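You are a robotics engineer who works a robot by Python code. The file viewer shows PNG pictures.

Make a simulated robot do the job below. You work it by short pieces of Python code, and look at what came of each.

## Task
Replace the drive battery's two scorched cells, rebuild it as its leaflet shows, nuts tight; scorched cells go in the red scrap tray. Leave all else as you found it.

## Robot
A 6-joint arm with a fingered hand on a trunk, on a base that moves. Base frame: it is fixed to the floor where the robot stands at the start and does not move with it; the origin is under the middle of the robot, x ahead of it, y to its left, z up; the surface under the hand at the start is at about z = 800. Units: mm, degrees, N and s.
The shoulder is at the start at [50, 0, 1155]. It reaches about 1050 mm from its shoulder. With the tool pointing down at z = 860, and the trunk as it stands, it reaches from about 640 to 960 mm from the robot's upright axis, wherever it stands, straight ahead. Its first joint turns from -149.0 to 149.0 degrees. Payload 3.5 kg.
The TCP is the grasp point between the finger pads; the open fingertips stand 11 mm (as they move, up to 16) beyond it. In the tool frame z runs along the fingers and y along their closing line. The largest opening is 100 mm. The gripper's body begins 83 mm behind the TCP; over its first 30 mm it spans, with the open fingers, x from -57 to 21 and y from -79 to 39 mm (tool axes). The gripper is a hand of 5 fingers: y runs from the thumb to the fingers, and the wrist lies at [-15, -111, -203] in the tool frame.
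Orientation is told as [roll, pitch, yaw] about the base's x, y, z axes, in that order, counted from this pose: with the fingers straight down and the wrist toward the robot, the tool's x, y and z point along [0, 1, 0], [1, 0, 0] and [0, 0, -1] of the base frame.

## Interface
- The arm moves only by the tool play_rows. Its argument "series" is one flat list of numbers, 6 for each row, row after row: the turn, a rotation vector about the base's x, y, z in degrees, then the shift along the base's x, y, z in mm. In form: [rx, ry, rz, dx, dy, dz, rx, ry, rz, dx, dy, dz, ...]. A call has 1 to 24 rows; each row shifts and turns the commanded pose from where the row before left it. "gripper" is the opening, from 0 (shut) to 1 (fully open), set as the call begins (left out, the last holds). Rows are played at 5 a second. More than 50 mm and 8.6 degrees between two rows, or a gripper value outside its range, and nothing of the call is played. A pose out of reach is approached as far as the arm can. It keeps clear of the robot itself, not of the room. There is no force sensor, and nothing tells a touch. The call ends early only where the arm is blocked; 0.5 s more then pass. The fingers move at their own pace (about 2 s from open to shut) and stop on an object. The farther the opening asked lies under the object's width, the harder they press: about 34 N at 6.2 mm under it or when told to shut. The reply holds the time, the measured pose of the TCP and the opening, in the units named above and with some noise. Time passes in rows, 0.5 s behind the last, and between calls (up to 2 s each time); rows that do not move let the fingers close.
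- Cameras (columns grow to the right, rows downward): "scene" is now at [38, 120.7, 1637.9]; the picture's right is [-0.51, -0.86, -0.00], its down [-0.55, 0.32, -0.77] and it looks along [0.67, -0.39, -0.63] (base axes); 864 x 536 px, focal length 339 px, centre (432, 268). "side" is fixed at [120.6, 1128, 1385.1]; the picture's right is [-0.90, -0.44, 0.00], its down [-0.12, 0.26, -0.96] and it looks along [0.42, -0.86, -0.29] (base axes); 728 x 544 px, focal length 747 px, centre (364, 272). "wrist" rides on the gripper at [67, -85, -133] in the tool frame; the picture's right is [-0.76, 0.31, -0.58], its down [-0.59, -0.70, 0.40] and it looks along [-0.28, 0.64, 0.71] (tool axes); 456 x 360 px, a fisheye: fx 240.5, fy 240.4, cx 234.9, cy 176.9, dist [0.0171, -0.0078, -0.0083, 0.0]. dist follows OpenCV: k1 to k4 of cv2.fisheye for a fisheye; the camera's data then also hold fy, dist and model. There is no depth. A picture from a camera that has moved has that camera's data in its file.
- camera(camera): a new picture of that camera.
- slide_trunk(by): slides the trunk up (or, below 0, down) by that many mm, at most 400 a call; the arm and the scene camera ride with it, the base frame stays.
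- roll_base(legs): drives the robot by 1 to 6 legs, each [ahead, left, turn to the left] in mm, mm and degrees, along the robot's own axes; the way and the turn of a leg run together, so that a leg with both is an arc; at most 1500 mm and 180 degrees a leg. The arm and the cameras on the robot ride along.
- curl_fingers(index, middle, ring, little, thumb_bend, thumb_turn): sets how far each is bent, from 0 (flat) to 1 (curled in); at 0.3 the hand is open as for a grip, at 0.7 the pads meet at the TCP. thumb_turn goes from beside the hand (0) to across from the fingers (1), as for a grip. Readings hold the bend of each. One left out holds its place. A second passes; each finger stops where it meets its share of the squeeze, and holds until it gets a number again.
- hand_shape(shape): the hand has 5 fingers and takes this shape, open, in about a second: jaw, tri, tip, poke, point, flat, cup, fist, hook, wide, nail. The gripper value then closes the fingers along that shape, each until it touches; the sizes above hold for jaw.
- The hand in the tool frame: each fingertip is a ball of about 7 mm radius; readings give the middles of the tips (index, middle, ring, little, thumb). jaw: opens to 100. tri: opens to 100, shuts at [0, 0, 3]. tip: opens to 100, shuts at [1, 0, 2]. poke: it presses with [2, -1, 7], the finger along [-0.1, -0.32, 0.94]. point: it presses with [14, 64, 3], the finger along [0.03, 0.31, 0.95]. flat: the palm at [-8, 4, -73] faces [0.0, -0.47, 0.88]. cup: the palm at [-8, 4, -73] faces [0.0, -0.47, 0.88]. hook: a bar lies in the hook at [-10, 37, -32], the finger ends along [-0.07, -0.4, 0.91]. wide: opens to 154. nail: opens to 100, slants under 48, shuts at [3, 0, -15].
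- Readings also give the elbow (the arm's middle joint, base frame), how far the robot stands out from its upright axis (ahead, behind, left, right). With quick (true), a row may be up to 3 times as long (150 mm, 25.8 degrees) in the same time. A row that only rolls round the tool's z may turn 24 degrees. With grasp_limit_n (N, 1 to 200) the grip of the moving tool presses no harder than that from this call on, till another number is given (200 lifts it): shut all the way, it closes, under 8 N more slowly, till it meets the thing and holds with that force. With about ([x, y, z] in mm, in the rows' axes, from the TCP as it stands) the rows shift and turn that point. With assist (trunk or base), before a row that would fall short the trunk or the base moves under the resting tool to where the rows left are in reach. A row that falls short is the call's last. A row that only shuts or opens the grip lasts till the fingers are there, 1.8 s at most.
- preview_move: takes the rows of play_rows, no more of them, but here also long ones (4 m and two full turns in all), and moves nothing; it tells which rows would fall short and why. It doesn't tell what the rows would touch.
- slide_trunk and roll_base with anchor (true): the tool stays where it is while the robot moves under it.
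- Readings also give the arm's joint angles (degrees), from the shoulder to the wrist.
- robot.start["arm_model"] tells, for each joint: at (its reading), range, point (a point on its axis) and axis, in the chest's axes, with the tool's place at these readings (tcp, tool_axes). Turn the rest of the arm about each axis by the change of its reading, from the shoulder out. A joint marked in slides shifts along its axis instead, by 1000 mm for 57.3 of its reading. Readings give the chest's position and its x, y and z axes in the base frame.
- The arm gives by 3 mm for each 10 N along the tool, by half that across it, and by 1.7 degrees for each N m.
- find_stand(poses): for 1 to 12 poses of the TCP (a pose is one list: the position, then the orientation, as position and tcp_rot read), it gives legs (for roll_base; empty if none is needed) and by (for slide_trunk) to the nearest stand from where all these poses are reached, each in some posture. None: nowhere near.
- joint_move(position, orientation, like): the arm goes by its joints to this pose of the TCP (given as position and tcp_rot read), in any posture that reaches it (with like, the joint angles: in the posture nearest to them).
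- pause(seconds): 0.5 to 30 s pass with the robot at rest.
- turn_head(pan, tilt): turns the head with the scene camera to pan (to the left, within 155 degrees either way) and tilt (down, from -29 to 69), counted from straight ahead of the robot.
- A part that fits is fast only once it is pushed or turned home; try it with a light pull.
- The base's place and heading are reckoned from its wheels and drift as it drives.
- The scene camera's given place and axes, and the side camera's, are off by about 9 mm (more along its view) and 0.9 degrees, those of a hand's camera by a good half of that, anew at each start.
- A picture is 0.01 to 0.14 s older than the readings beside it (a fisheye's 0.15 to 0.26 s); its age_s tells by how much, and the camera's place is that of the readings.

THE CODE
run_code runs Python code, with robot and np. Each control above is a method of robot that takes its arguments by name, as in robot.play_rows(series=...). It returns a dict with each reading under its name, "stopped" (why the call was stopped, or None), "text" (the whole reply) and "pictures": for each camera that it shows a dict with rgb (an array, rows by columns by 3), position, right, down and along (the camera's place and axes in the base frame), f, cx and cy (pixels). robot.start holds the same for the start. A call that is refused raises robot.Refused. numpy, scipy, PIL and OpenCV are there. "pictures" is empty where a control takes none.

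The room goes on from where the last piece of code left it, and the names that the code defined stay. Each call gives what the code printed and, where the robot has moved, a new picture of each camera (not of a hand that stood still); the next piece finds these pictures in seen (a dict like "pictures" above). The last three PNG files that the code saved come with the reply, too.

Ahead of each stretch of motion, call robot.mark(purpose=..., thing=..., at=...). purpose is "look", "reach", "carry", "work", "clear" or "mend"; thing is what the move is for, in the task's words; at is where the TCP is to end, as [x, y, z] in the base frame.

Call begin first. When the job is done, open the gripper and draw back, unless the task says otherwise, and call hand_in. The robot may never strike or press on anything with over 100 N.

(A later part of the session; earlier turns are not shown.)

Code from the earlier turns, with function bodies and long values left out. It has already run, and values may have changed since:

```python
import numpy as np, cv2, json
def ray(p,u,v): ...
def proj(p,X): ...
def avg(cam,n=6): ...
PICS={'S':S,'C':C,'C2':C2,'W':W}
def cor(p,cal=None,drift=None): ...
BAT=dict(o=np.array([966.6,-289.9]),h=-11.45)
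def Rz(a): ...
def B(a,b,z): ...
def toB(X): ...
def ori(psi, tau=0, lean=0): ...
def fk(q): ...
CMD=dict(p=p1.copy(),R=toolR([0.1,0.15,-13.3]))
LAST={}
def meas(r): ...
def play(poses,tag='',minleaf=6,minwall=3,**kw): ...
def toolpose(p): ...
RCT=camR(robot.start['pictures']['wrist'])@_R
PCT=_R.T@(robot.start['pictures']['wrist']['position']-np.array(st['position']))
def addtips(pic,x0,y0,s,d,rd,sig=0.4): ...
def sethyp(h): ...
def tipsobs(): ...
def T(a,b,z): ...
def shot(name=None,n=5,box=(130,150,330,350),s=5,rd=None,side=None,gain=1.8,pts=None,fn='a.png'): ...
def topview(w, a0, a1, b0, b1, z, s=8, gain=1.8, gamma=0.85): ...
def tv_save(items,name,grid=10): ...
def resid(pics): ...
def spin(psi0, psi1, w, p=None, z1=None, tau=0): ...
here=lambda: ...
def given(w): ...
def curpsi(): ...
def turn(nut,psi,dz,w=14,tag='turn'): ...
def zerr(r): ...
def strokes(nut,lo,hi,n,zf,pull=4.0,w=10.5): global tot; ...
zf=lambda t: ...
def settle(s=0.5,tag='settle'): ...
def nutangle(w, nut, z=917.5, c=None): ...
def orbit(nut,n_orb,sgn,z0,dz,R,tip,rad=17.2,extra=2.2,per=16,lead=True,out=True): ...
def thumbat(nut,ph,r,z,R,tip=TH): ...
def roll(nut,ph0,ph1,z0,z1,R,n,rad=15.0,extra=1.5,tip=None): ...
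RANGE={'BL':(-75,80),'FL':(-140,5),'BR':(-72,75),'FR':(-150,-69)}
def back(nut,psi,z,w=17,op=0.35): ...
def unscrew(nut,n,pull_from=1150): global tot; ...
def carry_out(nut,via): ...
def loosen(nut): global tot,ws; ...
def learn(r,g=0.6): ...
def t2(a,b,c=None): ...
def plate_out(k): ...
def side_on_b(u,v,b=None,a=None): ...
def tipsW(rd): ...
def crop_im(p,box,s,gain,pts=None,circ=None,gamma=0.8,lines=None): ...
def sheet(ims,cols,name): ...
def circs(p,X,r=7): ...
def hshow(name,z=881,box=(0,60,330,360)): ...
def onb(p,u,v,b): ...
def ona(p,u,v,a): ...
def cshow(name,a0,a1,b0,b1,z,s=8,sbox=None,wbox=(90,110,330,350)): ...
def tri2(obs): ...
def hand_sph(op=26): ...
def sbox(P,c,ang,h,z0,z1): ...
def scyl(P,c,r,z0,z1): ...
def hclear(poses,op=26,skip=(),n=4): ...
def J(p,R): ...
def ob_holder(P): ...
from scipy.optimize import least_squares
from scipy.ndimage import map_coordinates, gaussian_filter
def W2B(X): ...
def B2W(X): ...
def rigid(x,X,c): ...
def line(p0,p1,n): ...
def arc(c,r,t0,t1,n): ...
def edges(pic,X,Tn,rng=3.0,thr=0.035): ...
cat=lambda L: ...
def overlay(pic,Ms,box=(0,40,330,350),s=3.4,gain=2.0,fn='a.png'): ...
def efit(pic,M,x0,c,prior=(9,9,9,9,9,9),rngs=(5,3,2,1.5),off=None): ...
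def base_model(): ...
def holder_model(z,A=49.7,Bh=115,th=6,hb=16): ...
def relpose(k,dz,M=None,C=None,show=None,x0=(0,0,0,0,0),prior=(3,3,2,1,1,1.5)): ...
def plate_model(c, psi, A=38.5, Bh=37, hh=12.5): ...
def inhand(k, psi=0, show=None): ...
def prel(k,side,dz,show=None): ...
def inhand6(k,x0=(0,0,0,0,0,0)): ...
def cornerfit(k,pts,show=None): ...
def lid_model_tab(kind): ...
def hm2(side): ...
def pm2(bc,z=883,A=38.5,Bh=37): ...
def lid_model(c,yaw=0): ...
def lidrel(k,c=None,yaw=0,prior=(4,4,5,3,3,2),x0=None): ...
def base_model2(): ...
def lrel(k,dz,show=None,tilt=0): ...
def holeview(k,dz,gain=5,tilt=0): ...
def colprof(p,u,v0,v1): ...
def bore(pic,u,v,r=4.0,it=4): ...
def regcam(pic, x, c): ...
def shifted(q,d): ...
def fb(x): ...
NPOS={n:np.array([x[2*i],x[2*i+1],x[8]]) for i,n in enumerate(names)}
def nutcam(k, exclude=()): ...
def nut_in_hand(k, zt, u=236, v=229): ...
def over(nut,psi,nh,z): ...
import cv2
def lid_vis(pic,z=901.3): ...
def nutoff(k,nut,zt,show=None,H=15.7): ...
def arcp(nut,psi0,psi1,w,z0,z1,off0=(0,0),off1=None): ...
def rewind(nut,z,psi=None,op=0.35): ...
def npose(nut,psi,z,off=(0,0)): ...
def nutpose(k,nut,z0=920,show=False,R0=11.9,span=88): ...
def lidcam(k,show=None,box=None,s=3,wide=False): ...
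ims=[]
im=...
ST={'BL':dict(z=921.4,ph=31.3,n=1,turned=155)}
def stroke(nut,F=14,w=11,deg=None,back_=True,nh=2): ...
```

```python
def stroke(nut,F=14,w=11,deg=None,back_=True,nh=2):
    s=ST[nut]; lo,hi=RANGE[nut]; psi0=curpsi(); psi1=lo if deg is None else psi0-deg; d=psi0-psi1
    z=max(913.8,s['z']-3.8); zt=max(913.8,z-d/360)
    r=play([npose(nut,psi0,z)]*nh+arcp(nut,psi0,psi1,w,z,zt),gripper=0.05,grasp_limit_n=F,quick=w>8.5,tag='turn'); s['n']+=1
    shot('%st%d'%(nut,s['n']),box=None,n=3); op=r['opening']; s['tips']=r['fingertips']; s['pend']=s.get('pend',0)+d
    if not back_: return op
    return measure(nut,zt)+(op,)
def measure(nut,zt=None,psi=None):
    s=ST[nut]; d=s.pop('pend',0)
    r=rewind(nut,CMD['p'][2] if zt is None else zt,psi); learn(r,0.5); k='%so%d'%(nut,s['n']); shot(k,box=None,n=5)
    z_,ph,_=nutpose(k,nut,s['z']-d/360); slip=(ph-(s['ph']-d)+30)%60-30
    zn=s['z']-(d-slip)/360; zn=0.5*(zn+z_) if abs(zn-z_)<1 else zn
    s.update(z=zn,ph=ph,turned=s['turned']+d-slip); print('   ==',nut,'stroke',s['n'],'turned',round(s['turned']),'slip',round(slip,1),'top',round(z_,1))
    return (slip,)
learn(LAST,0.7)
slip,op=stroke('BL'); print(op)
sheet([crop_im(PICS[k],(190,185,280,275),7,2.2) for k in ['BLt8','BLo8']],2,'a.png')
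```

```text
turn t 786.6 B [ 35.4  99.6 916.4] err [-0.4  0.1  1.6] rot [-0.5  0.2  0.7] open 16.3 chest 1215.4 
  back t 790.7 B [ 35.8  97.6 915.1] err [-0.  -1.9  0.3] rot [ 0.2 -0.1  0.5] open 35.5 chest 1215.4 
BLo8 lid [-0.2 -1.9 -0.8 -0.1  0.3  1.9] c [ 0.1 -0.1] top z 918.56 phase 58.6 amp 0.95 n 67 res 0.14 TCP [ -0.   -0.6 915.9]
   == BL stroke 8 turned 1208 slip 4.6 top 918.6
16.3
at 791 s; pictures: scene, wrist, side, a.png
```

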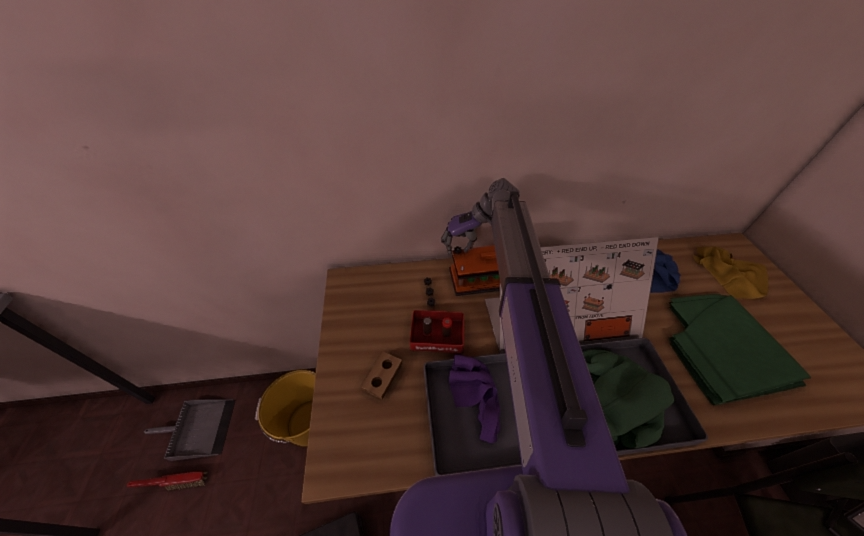

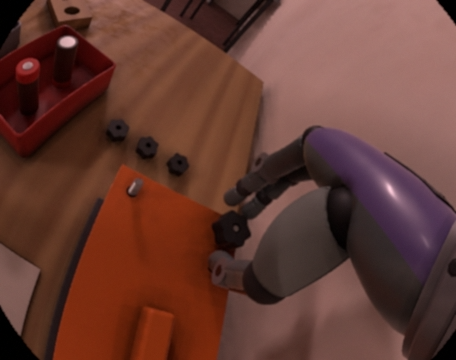

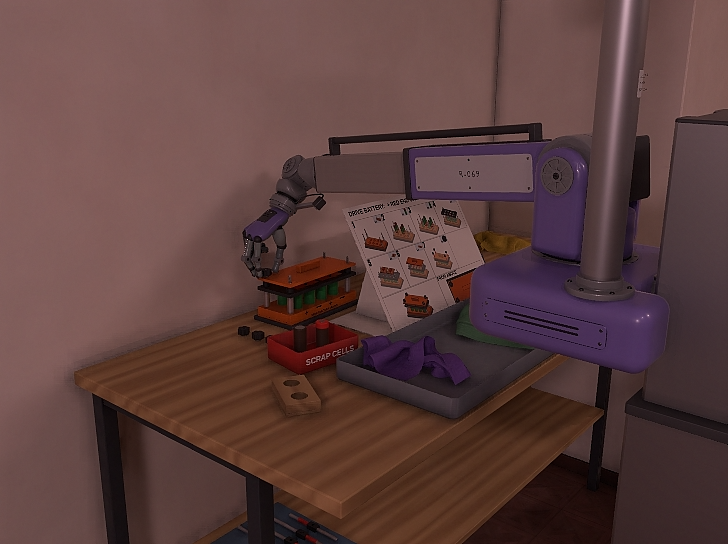

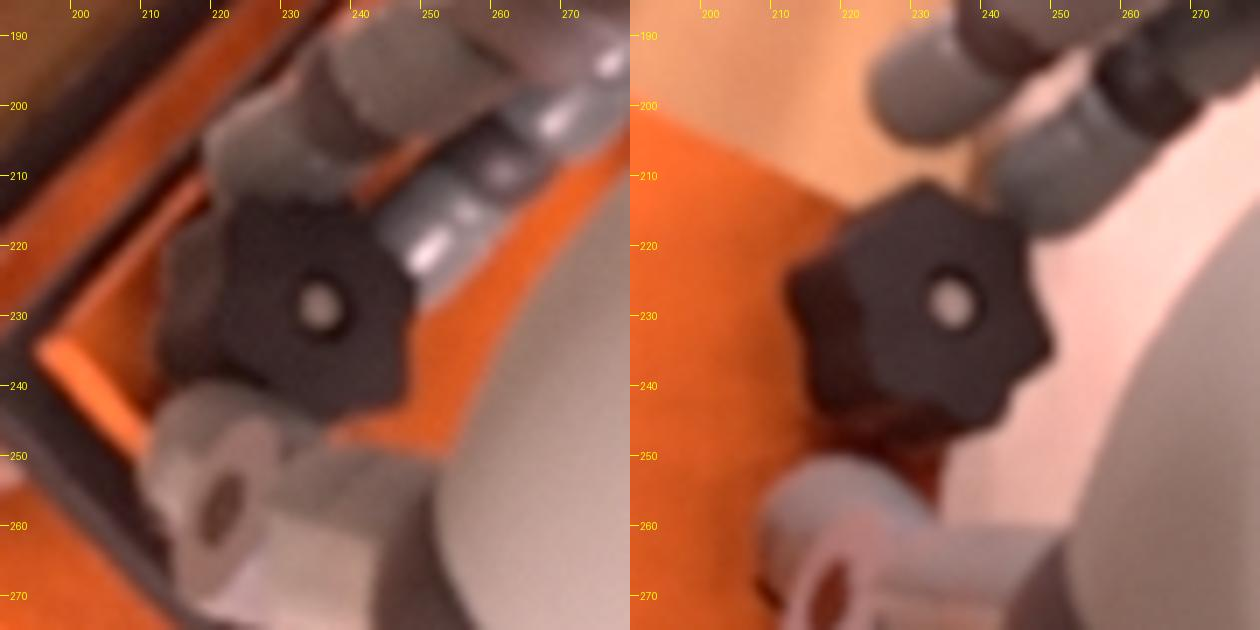

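```python
slip,op=stroke('BL',F=20,w=10); print(op,ST['BL']['tips'])
sheet([crop_im(PICS[k],(190,185,280,275),7,2.2) for k in ['BLt9','BLo9']],2,'a.png')
```

```text
turn t 794.9 B [ 36.3  99.9 915.6] err [0.5 0.4 1.2] rot [-0.2 -0.4  0.5] open 15.0 chest 1215.4 
  back t 799.1 B [ 36.4 100.  915.7] err [0.6 0.5 1.3] rot [ 0.2 -0.2  0.4] open 35.1 chest 1215.4 
BLo9 lid [ 0.6 -0.6  0.2 -0.1  0.5  0.5] c [ 0.1 -0.1] top z 918.04 phase 30.3 amp 1.08 n 72 res 0.14 TCP [ -0.2   0.6 915.5]
   == BL stroke 9 turned 1356 slip 6.7 top 918.0
15.0 [[8.8, 15.1, 3.3], [-8.8, 15.5, 2.7], [-23.4, -20.1, -55.0], [-31.4, -16.4, -62.1], [0.2, -16.8, 1.8]]
at 799 s; pictures: scene, wrist, side, a.png
```

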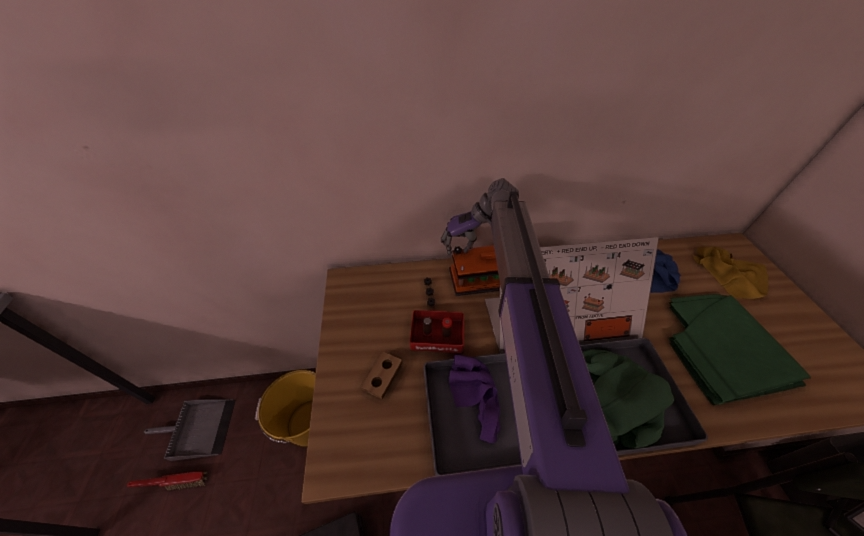

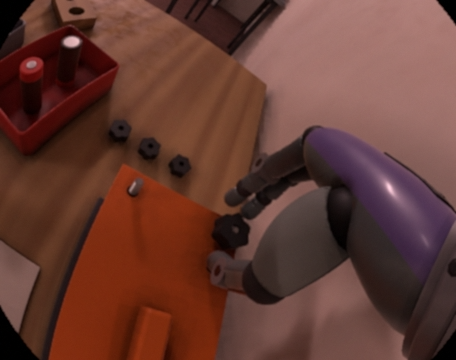

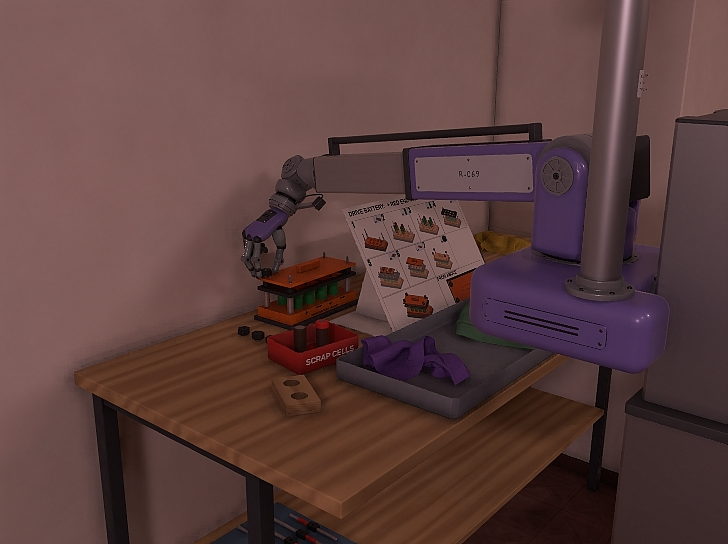

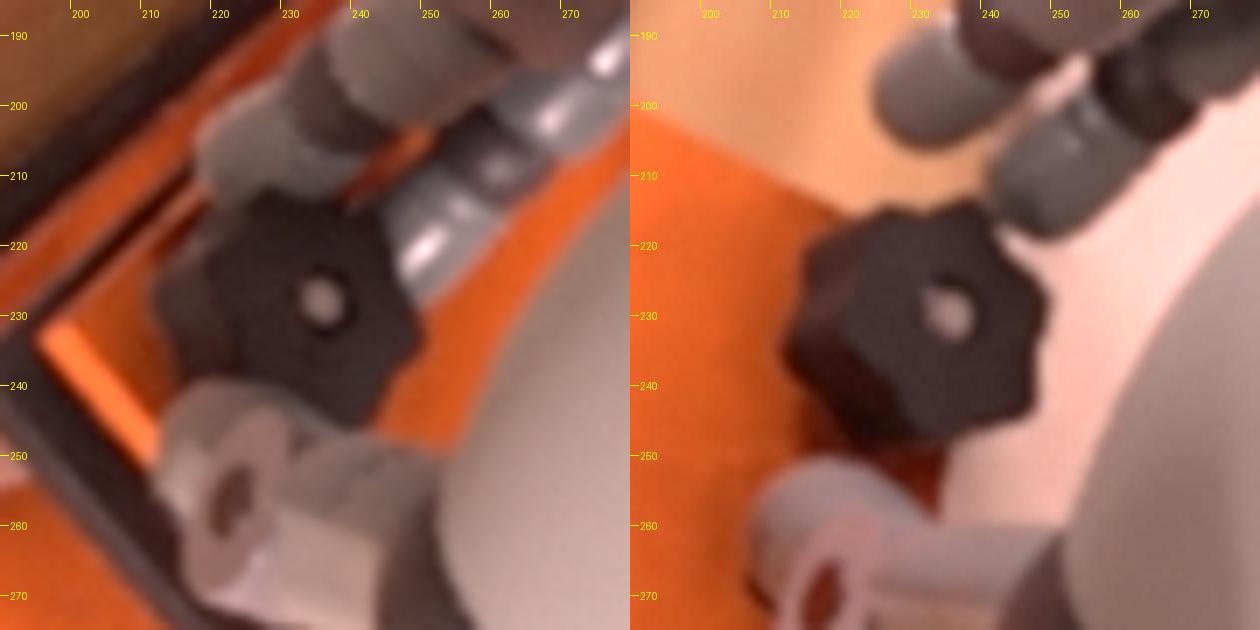

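```python
def tphase(k,R0=11.9,span=(-85,85),show=False):
    # the nut's lobe angle relative to the hand, from the far rim of its top face
    p=dict(PICS[k]); P0=B(0,0,900); R=ori(0); p['position']=P0+R@PCT; p['right'],p['down'],p['along']=RCT@R.T; q=cor(p); o=np.array(q['position']); cb=toB(o)
    far=np.arctan2(-cb[1],-cb[0]); th=far+np.radians(np.linspace(span[0],span[1],72)); g=np.sqrt(p['rgb'].astype(float)[...,0]); rs=np.arange(9.0,15.01,0.2); cen=np.array([0,0,903.]); 
    for it in range(4):
        P=cen+np.stack([np.cos(th)[:,None]*rs,np.sin(th)[:,None]*rs,np.zeros((len(th),len(rs)))],-1); uv=proj(q,B2W(P.reshape(-1,3))).reshape(len(th),len(rs),2)-0.5
        pr=map_coordinates(g,[uv[...,1],uv[...,0]],order=1); gr=gaussian_filter(np.gradient(pr,axis=1),(0,1.5)); i=gr.argmax(1); ok=(i>1)&(i<len(rs)-2)&(gr.max(1)>0.06); E=uv[np.arange(len(th)),i]+0.5
        RAYS=np.array([ray(q,u,v)[1] for u,v in E[ok]]); W=o+RAYS*((903-o[2])/RAYS[:,2])[:,None]; D0=((W-np.r_[BAT['o'],0])@Rz(BAT['h']))[:,:2]
        def f(y):
            D=D0-y[:2]; a=np.arctan2(D[:,1],D[:,0]); return np.r_[(np.hypot(*D.T)-R0-y[2]*np.cos(6*a)-y[3]*np.sin(6*a))/0.25,y[:2]/3]
        y=least_squares(f,np.r_[cen[:2],0,0],loss='soft_l1').x; cen=np.r_[y[:2],903]
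    return np.degrees(np.arctan2(y[3],y[2]))/6%60,np.hypot(y[2],y[3]),y[:2],int(ok.sum())
for k in ['BLo7','BLt8','BLo8','BLt9','BLo9']:
    t=tphase(k); psi=80 if 'o' in k else -75; print(k,'world phase',round((t[0]+psi)%60,1),'amp',t[1].round(2),t[2].round(1),t[3])
def arc_tight(nut,deg,F=28,first=False):
    s=ST[nut]; psi0=curpsi(); psi1=max(RANGE[nut][0],psi0-deg); z=max(913.8,s['z']-3.8)
    ps=([npose(nut,psi0,z)]*3 if first else [])+arcp(nut,psi0,psi1,8.3,z,z); ps=ps+[ps[-1]]
    r=play(ps,gripper=0.05,grasp_limit_n=F,tag='tight'); s['m']=s.get('m',0)+1; k='%sx%d'%(nut,s['m']); shot(k,box=None,n=4)
    t=tphase(k); ph=(t[0]+psi1)%60; slip=(ph-(s['ph']-(psi0-psi1))+30)%60-30
    s['turned']+=psi0-psi1-slip; s['ph']=ph; s['z']-=(psi0-psi1-slip)/360
    print('   ==',k,'psi',round(psi1),'phase',round(ph,1),'amp',round(t[1],2),'slip',round(slip,1),'turned',round(s['turned']),'open',r['opening'],r['fingertips'][:2],r['fingertips'][4]); return slip,r['opening'],k
ks=[]
for i in range(3):
    slip,op,k=arc_tight('BL',45,first=i==0); ks.append(k)
    if abs(slip)>14 or op<9: break
sheet([crop_im(PICS[k],(190,185,280,275),6,2.2) for k in ks],3,'a.png')
```

```text
BLo7 world phase 28.5 amp 1.0 [-1.6  2.2] 72
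BLt8 world phase 56.1 amp 0.83 [0.1 0. ] 69
BLo8 world phase 0.0 amp 0.98 [0.4 0.2] 71
BLt9 world phase 32.8 amp 0.94 [0.1 0.2] 72
BLo9 world phase 30.4 amp 1.06 [-1.1 -0.2] 72
tight t 802.4 B [ 35.7  97.9 914.7] err [-0.1 -1.6  0.4] rot [ 0.2 -0.5  0. ] open 11.7 chest 1215.4 
   == BLx1 psi 35 phase 45.5 amp 0.13 slip 0.2 turned 1401 open 11.7 [[10.4, 13.7, 3.2], [-15.1, 9.3, 1.8]] [0.6, -15.7, 2.0]
tight t 804.1 B [ 36.3  98.7 916.2] err [ 0.5 -0.8  2. ] rot [ 0.2 -0.6  0.1] open 13.7 chest 1215.4 
   == BLx2 psi -10 phase 11.7 amp 0.62 slip 11.2 turned 1435 open 13.7 [[3.5, 14.9, 3.9], [-8.8, 14.1, 4.2]] [-1.7, -16.5, 1.9]
tight t 805.8 B [ 35.8  98.5 916. ] err [-0.  -1.   1.9] rot [-0.4 -0.1  0.1] open 13.7 chest 1215.4 
   == BLx3 psi -55 phase 28.3 amp 0.67 slip 1.6 turned 1478 open 13.7 [[3.5, 14.9, 3.9], [-8.8, 14.1, 4.2]] [-1.7, -16.5, 1.9]
at 806 s; pictures: scene, wrist, side, a.png
```

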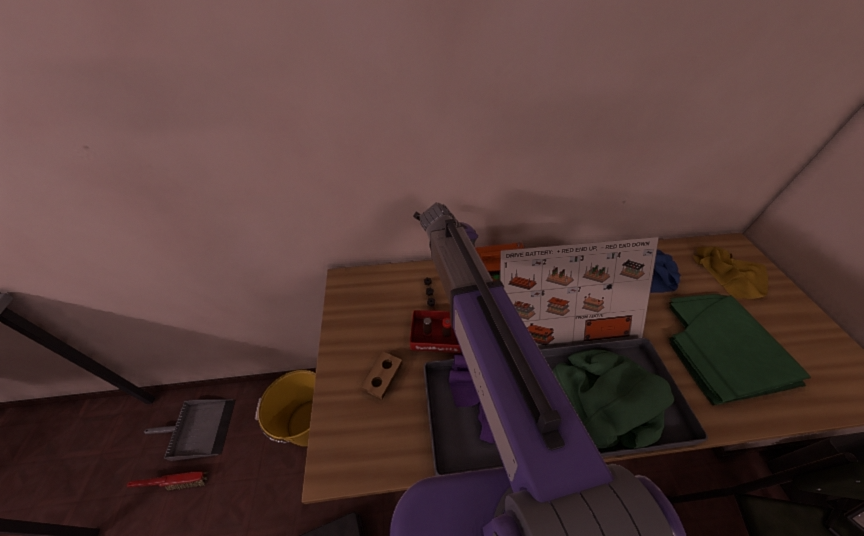

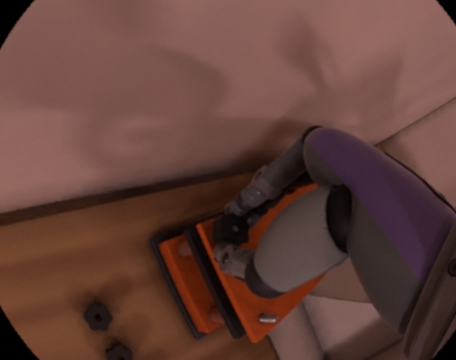

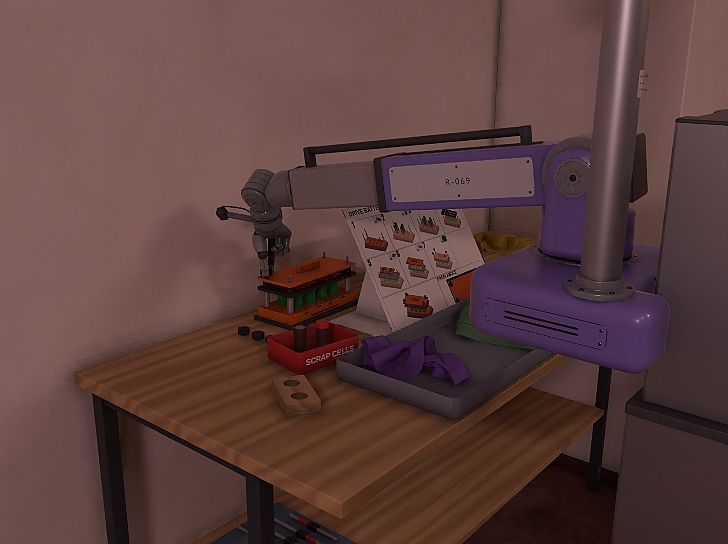

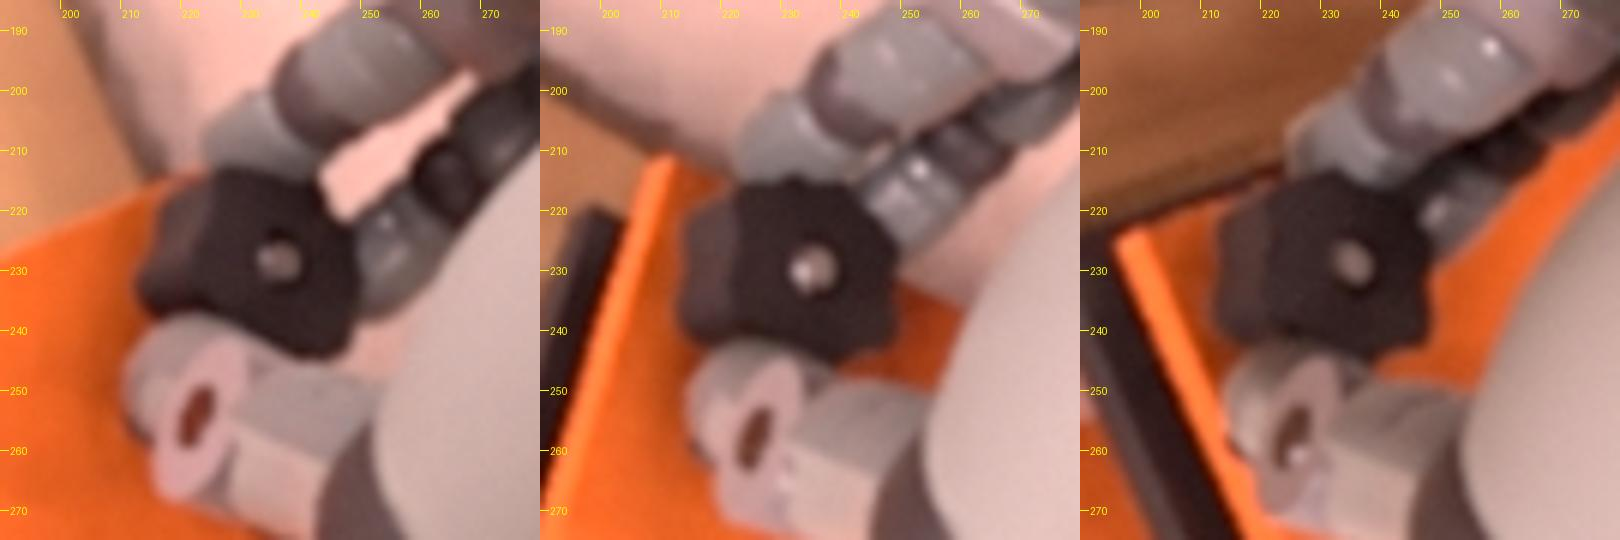

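```python
slip,op,k=arc_tight('BL',20)
slip,=measure('BL')
sheet([crop_im(PICS[k_],(190,185,280,275),7,2.2) for k_ in [k,'BLo9']],2,'a.png')
```

```text
tight t 806.9 B [ 35.9  99.4 914.3] err [ 0.1 -0.1  0.3] rot [-0.5  0.3  0.7] open 13.7 chest 1215.4 
   == BLx4 psi -75 phase 11.7 amp 0.67 slip 3.4 turned 1495 open 13.7 [[3.5, 14.9, 3.9], [-8.8, 14.1, 4.2]] [-1.7, -16.5, 1.9]
  back t 811.1 B [ 35.7  99.6 913.9] err [-0.1  0.1 -0.1] rot [ 0.2 -0.   0.6] open 35.5 chest 1215.4 
BLo9 lid [ 0.  -0.7 -0.6 -0.1  0.4  0.6] c [ 0.2 -0.4] top z 917.73 phase 6.7 amp 1.04 n 66 res 0.08 TCP [ -0.3   0.3 914.5]
   == BL stroke 9 turned 1500 slip -5.0 top 917.7
at 811 s; pictures: scene, wrist, side, a.png
```

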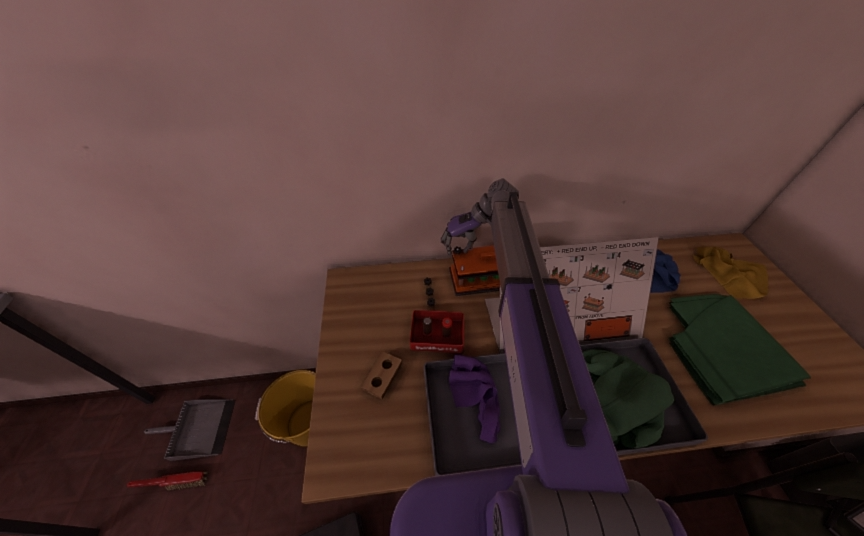

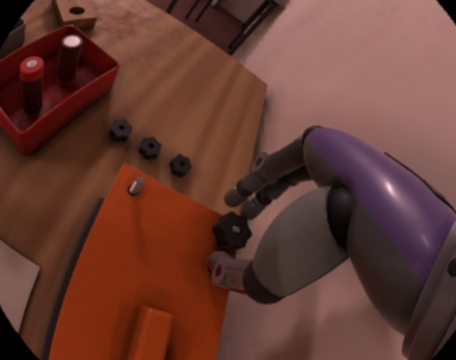

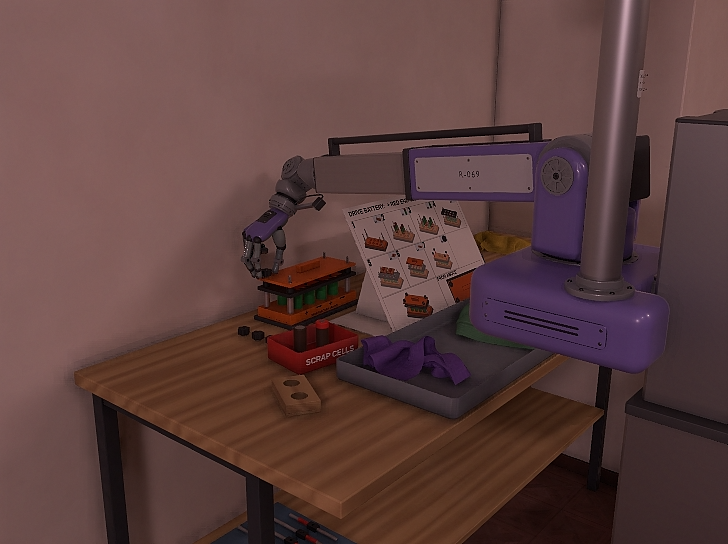

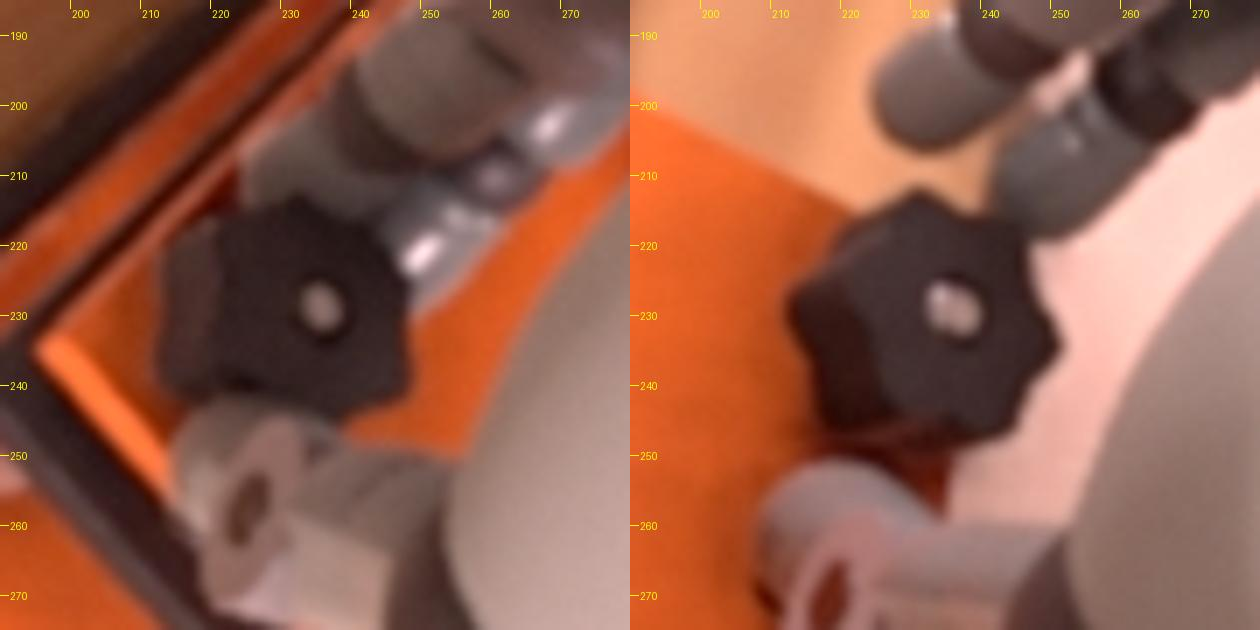

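```python
ks=[]
for i in range(3):
    slip,op,k=arc_tight('BL',40,first=i==0); ks.append(k)
    if abs(slip)>14 or op<9: break
sheet([crop_im(PICS[k],(190,185,280,275),6,2.2) for k in ks],3,'a.png')
```

```text
tight t 814.2 B [ 36.5  98.3 913.4] err [ 0.7 -1.2 -0.5] rot [ 0.3 -0.3  0.4] open 12.0 chest 1215.4 
   == BLx5 psi 40 phase 57.4 amp 0.94 slip -29.4 turned 1569 open 12.0 [[9.7, 13.6, 3.5], [-4.9, 14.8, 3.9]] [-6.0, -15.7, 2.1]
at 814 s; pictures: scene, wrist, side, a.png
```

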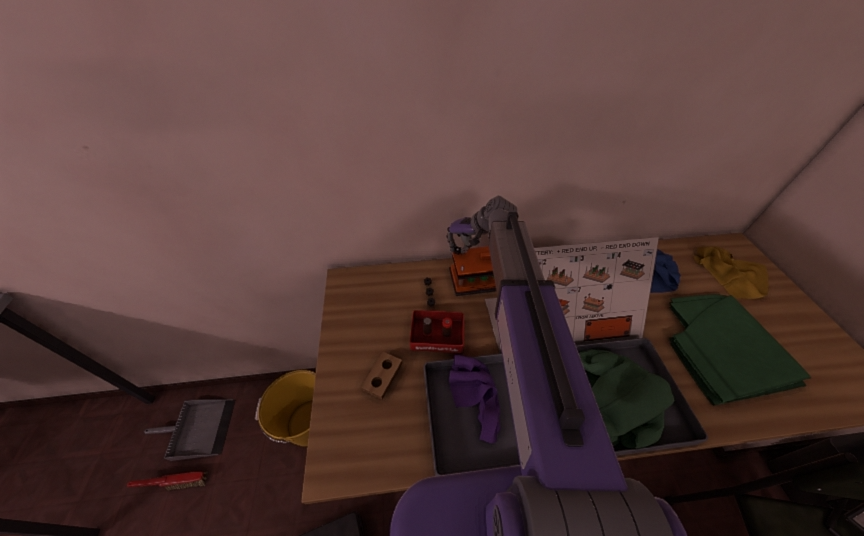

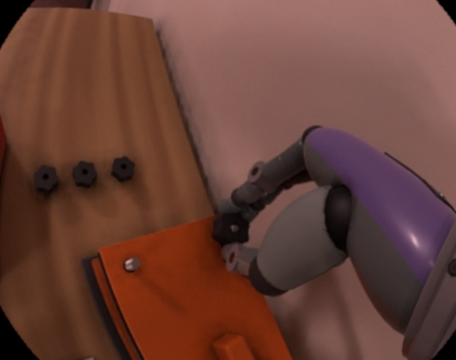

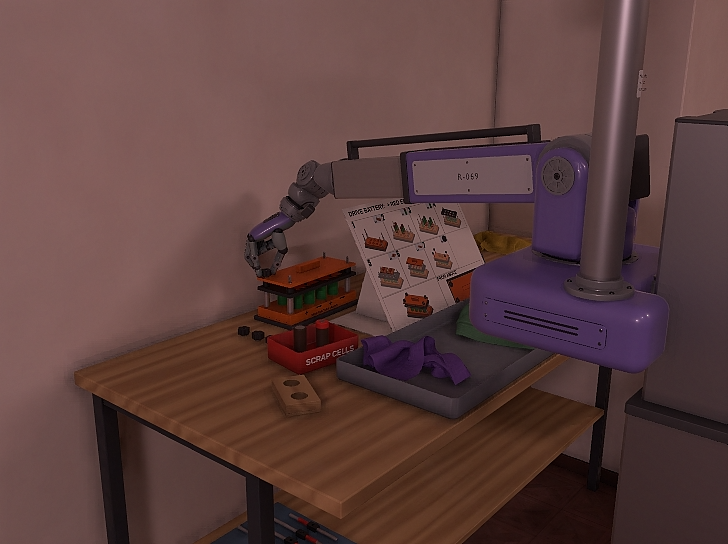

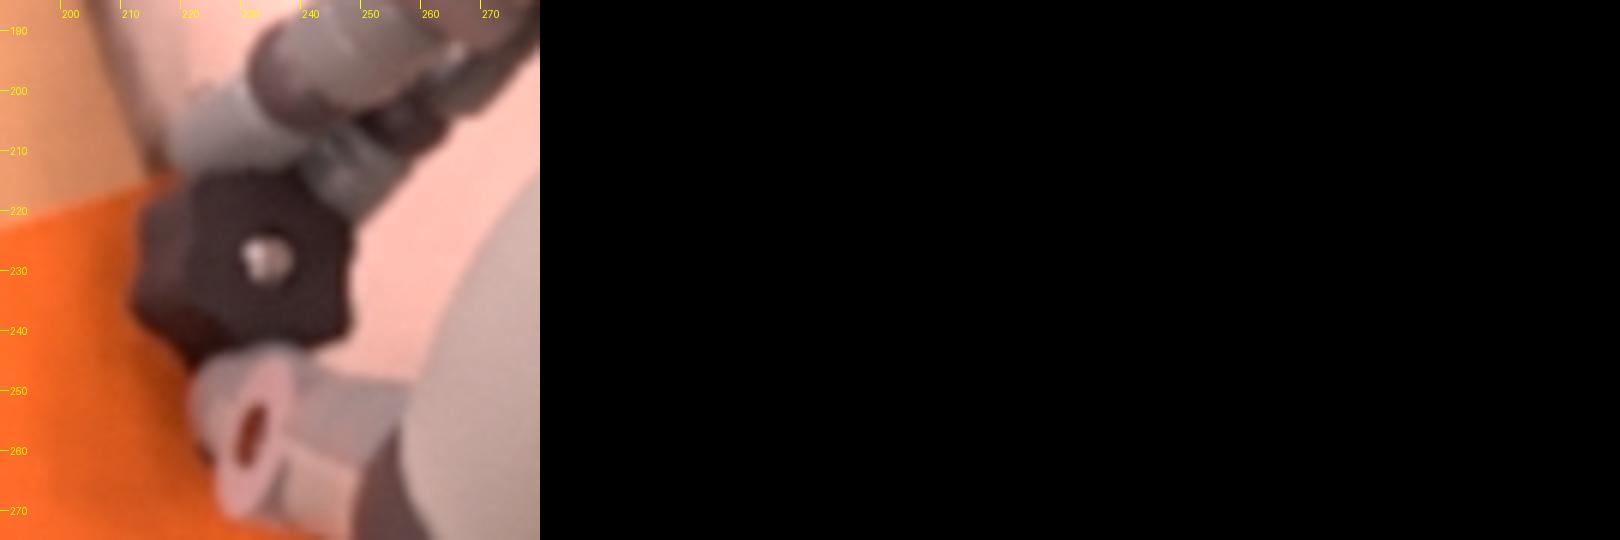

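```python
ST['BL']['turned']-=60; ST['BL']['z']=917.7
z,ph,_=nutpose('BLx5','BL',917.7)
slip,op,k=arc_tight('BL',12,F=30)
z,ph,_=nutpose(k,'BL',917.7)
sheet([crop_im(PICS[k],(190,185,280,275),7,2.2) for k in ['BLx5',k]],2,'a.png')
```

```text
BLx5 lid [-0.4 -1.9 -0.2 -0.2 -0.  -0.1] c [0.1 0.6] top z 917.48 phase 58.0 amp 0.9 n 72 res 0.26 TCP [  0.9   0.2 913.6]
tight t 815.3 B [ 36.1  95.3 914.2] err [ 0.3 -4.2  0.3] rot [-0.  -0.4  0.4] open 12.9 chest 1213.2 
   == BLx6 psi 28 phase 40.5 amp 0.85 slip -4.8 turned 1526 open 12.9 [[10.1, 16.7, 3.7], [-12.2, 7.2, -0.5]] [-0.8, -14.1, 2.0]
BLx6 lid [-0.5 -0.4  0.9 -0.1 -0.  -0.5] c [-0.1 -0.9] top z 916.96 phase 40.2 amp 0.81 n 72 res 0.16 TCP [  0.6  -4.3 913.3]
at 815 s; pictures: scene, wrist, side, a.png
```

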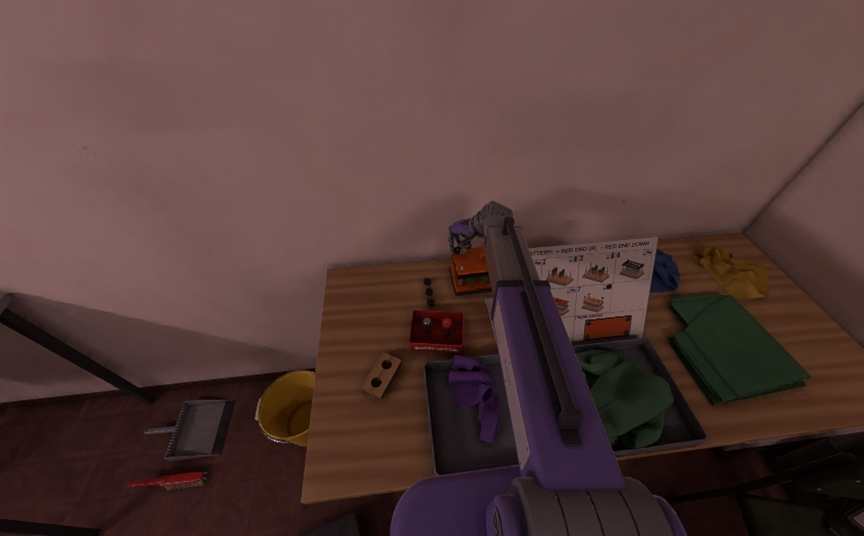

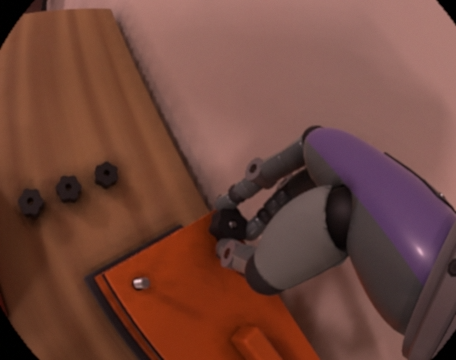

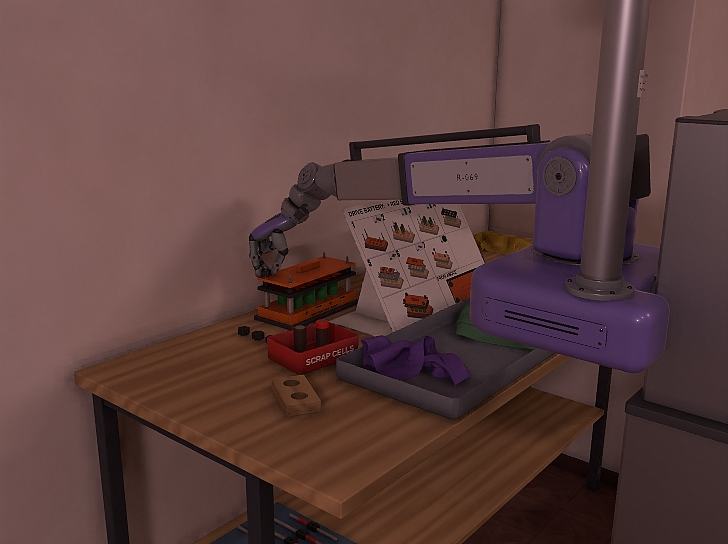

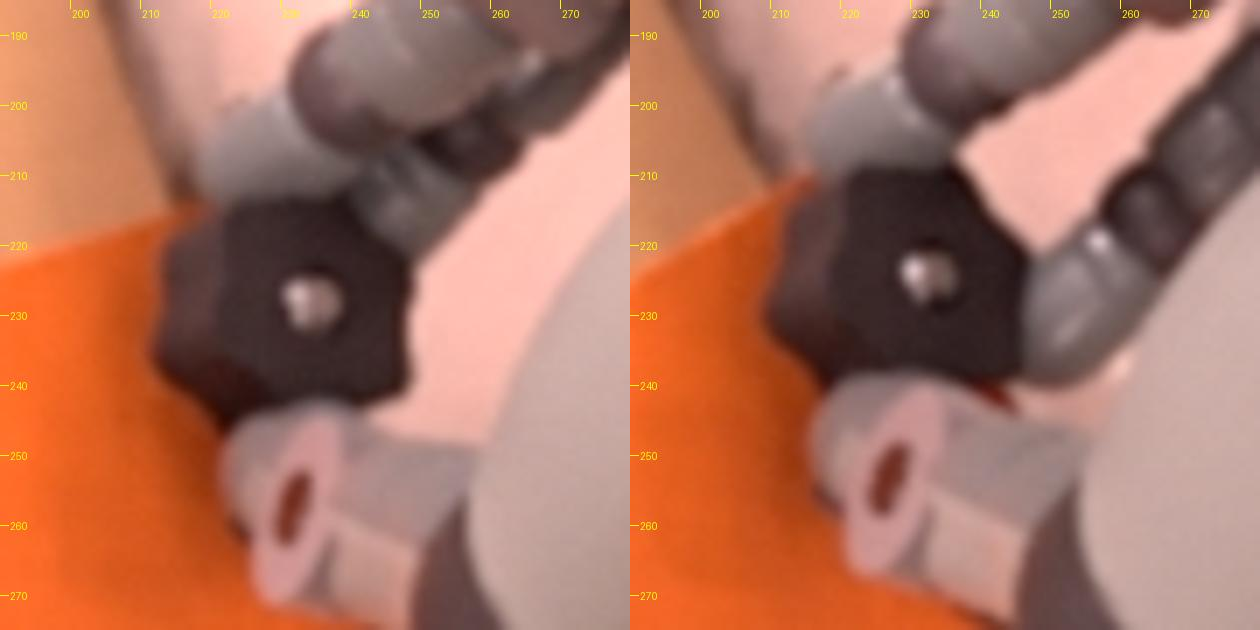

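```python
ks=[]
for i in range(2):
    slip,op,k=arc_tight('BL',22,F=28); ks.append(k); z,ph,_=nutpose(k,'BL',917.5)
    if abs(slip)>12 or op<9: break
sheet([crop_im(PICS[k],(190,185,280,275),7,2.2) for k in ks],2,'a.png')
```

```text
tight t 816.4 B [ 35.4  95.3 913.4] err [-0.4 -4.2 -0.5] rot [-0.1 -0.3  0.5] open 12.4 chest 1213.2 
   == BLx7 psi 6 phase 34.7 amp 0.87 slip 16.1 turned 1532 open 12.4 [[11.2, 16.0, 3.5], [-10.8, 9.5, 1.2]] [-4.6, -12.7, 2.8]
BLx7 lid [-2.4  1.3  2.6  0.3 -0.1 -1.9] c [-0.  -0.2] top z 916.41 phase 30.5 amp 0.62 n 70 res 0.4 TCP [  1.8  -5.9 910.8]
at 816 s; pictures: scene, wrist, side, a.png
```

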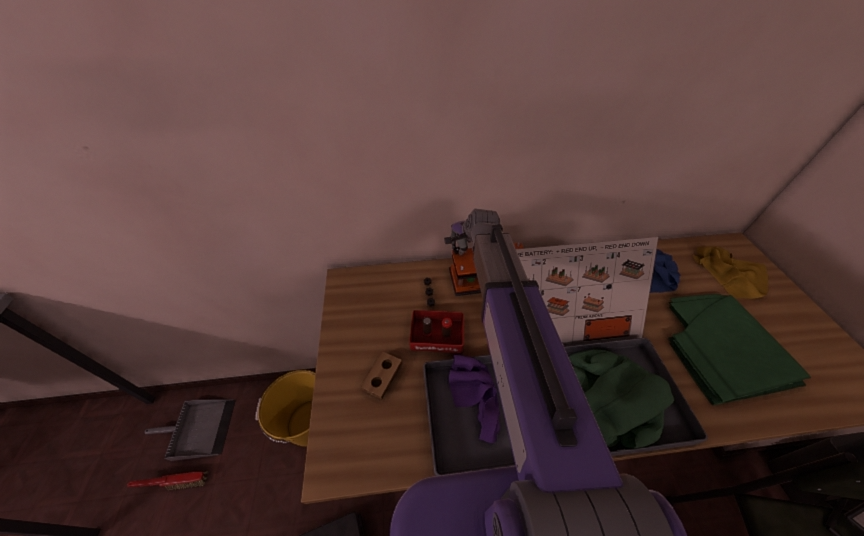

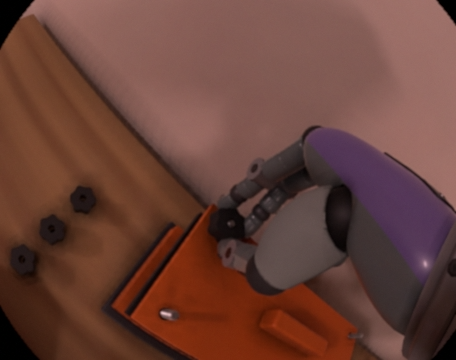

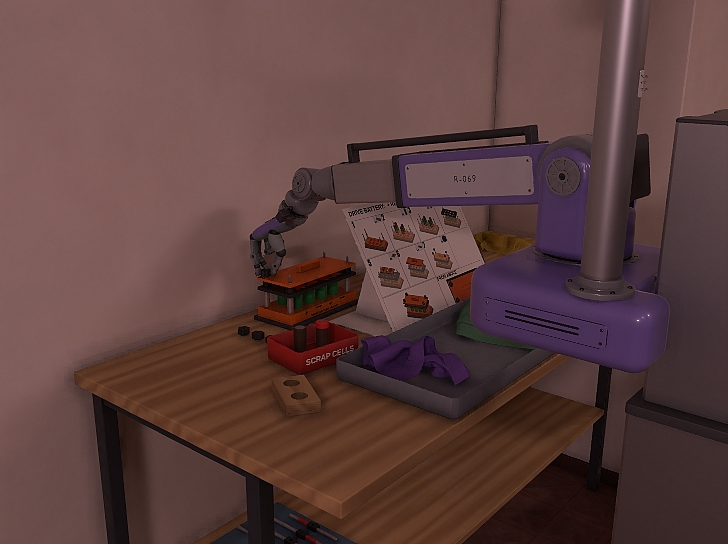

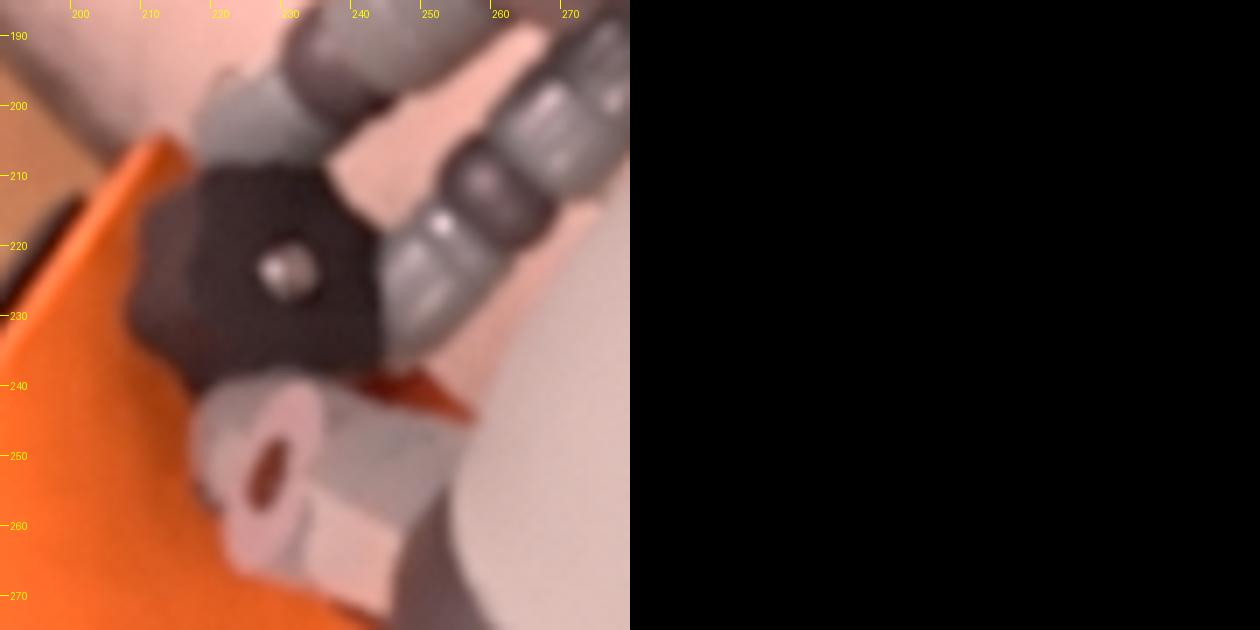

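```python
sd=avg('side',8); PICS['SDBLx7']=sd
sheet([crop_im(PICS['SDLIDo'],(250,255,365,335),6,2.0),crop_im(sd,(250,255,365,335),6,2.0)],2,'a.png')
def shiftof(p1,p2,box):
    a=p1['rgb'][box[1]:box[3],box[0]:box[2]].astype(np.float32).sum(2); b=p2['rgb'][box[1]:box[3],box[0]:box[2]].astype(np.float32).sum(2)
    w=np.eye(2,3,dtype=np.float32); cc,w=cv2.findTransformECC(a,b,w,cv2.MOTION_TRANSLATION,(3,100,1e-6),None,1); return w[:,2].round(2),round(cc,3)
for box in [(252,298,285,325),(280,300,300,330),(335,275,360,310)]: print(shiftof(PICS['SDLIDo'],sd,box))
x,c,res=lidcam('BLx7','b.png',box=(80,170,380,360),s=4); print(x,res)
```

```text
(array([-0.05, -0.01], dtype=float32), 0.994)
(array([-0.03, -0.  ], dtype=float32), 0.992)
(array([-0.06,  0.01], dtype=float32), 0.995)
[-2.42  1.28  2.58  0.32 -0.09 -1.9 ] 0.07255055562465387
at 816 s; pictures: a.png, b.png
```

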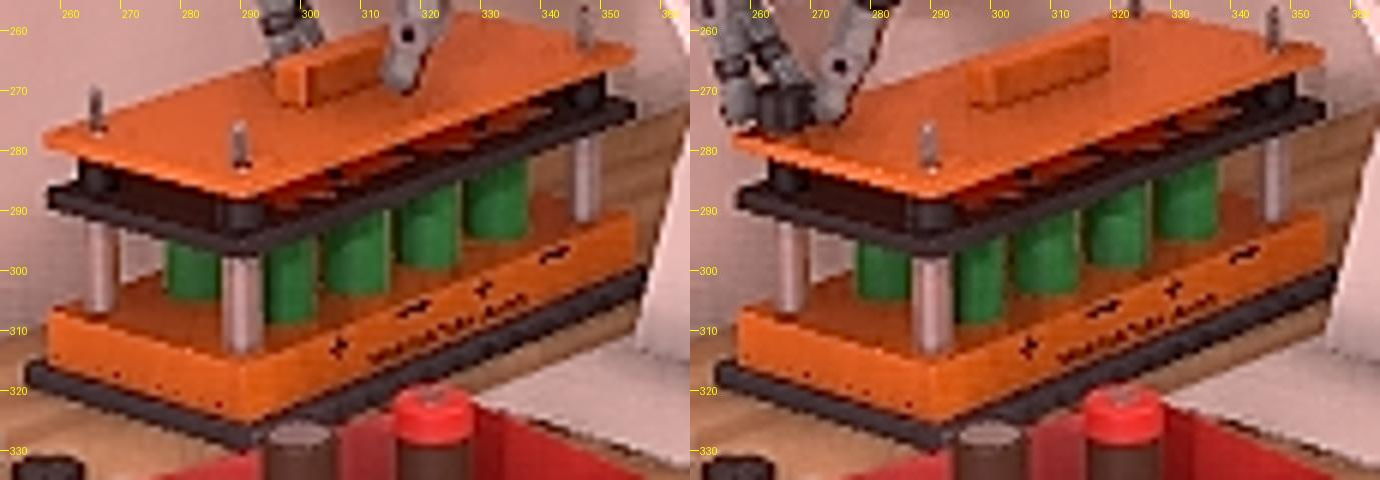

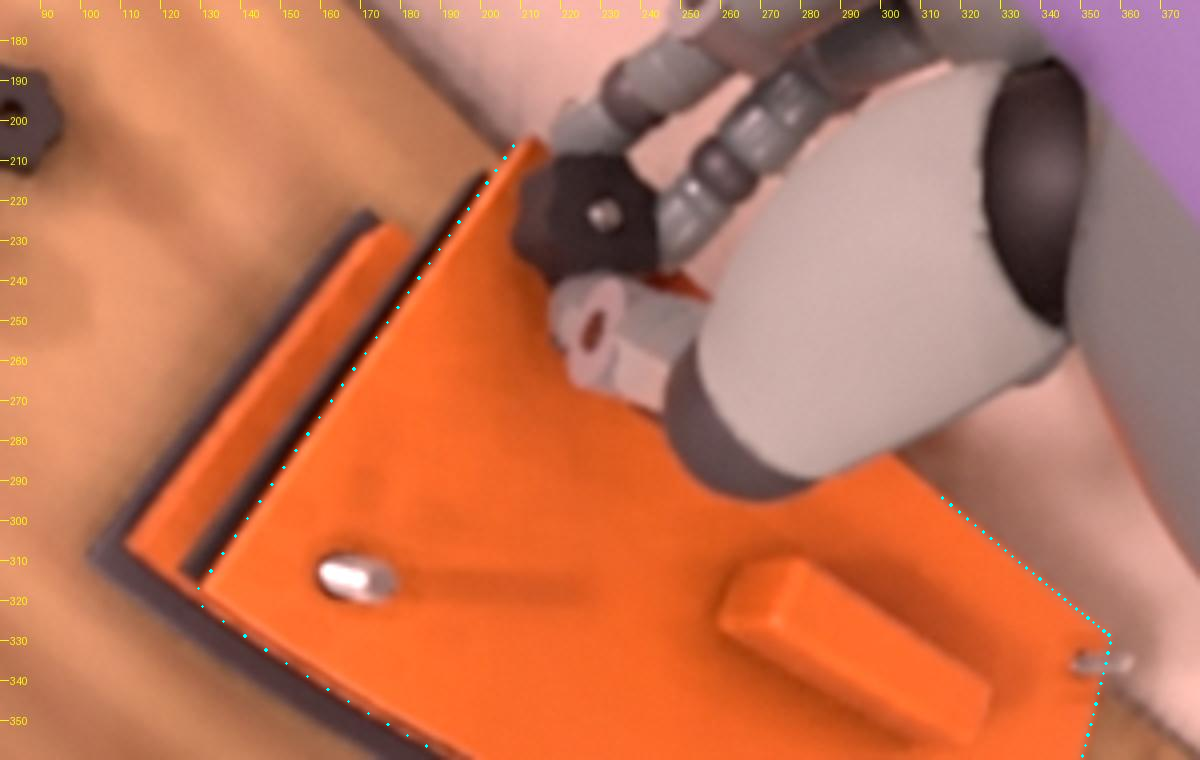

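```python
slip,op,k=arc_tight('BL',15,F=28); z,ph,_=nutpose(k,'BL',917.3)
sheet([crop_im(PICS[k_],(190,185,280,275),7,2.2) for k_ in ['BLx7',k]],2,'a.png')
```

```text
tight t 817.7 B [ 36.1  92.3 914.8] err [ 0.3 -7.2  1. ] rot [-0.6 -0.3  0.5] open 11.7 chest 1214.3 
   == BLx8 psi -9 phase 28.2 amp 0.92 slip 8.5 turned 1538 open 11.7 [[9.4, 15.0, 2.2], [-6.0, 10.5, 1.3]] [-7.6, -9.7, -0.5]
BLx8 lid [-0.8 -1.8  1.6 -0.2 -0.1  0.4] c [-0.4 -0.1] top z 917.78 phase 28.3 amp 0.86 n 72 res 0.24 TCP [  0.9  -5.9 913.2]
at 818 s; pictures: scene, wrist, side, a.png
```

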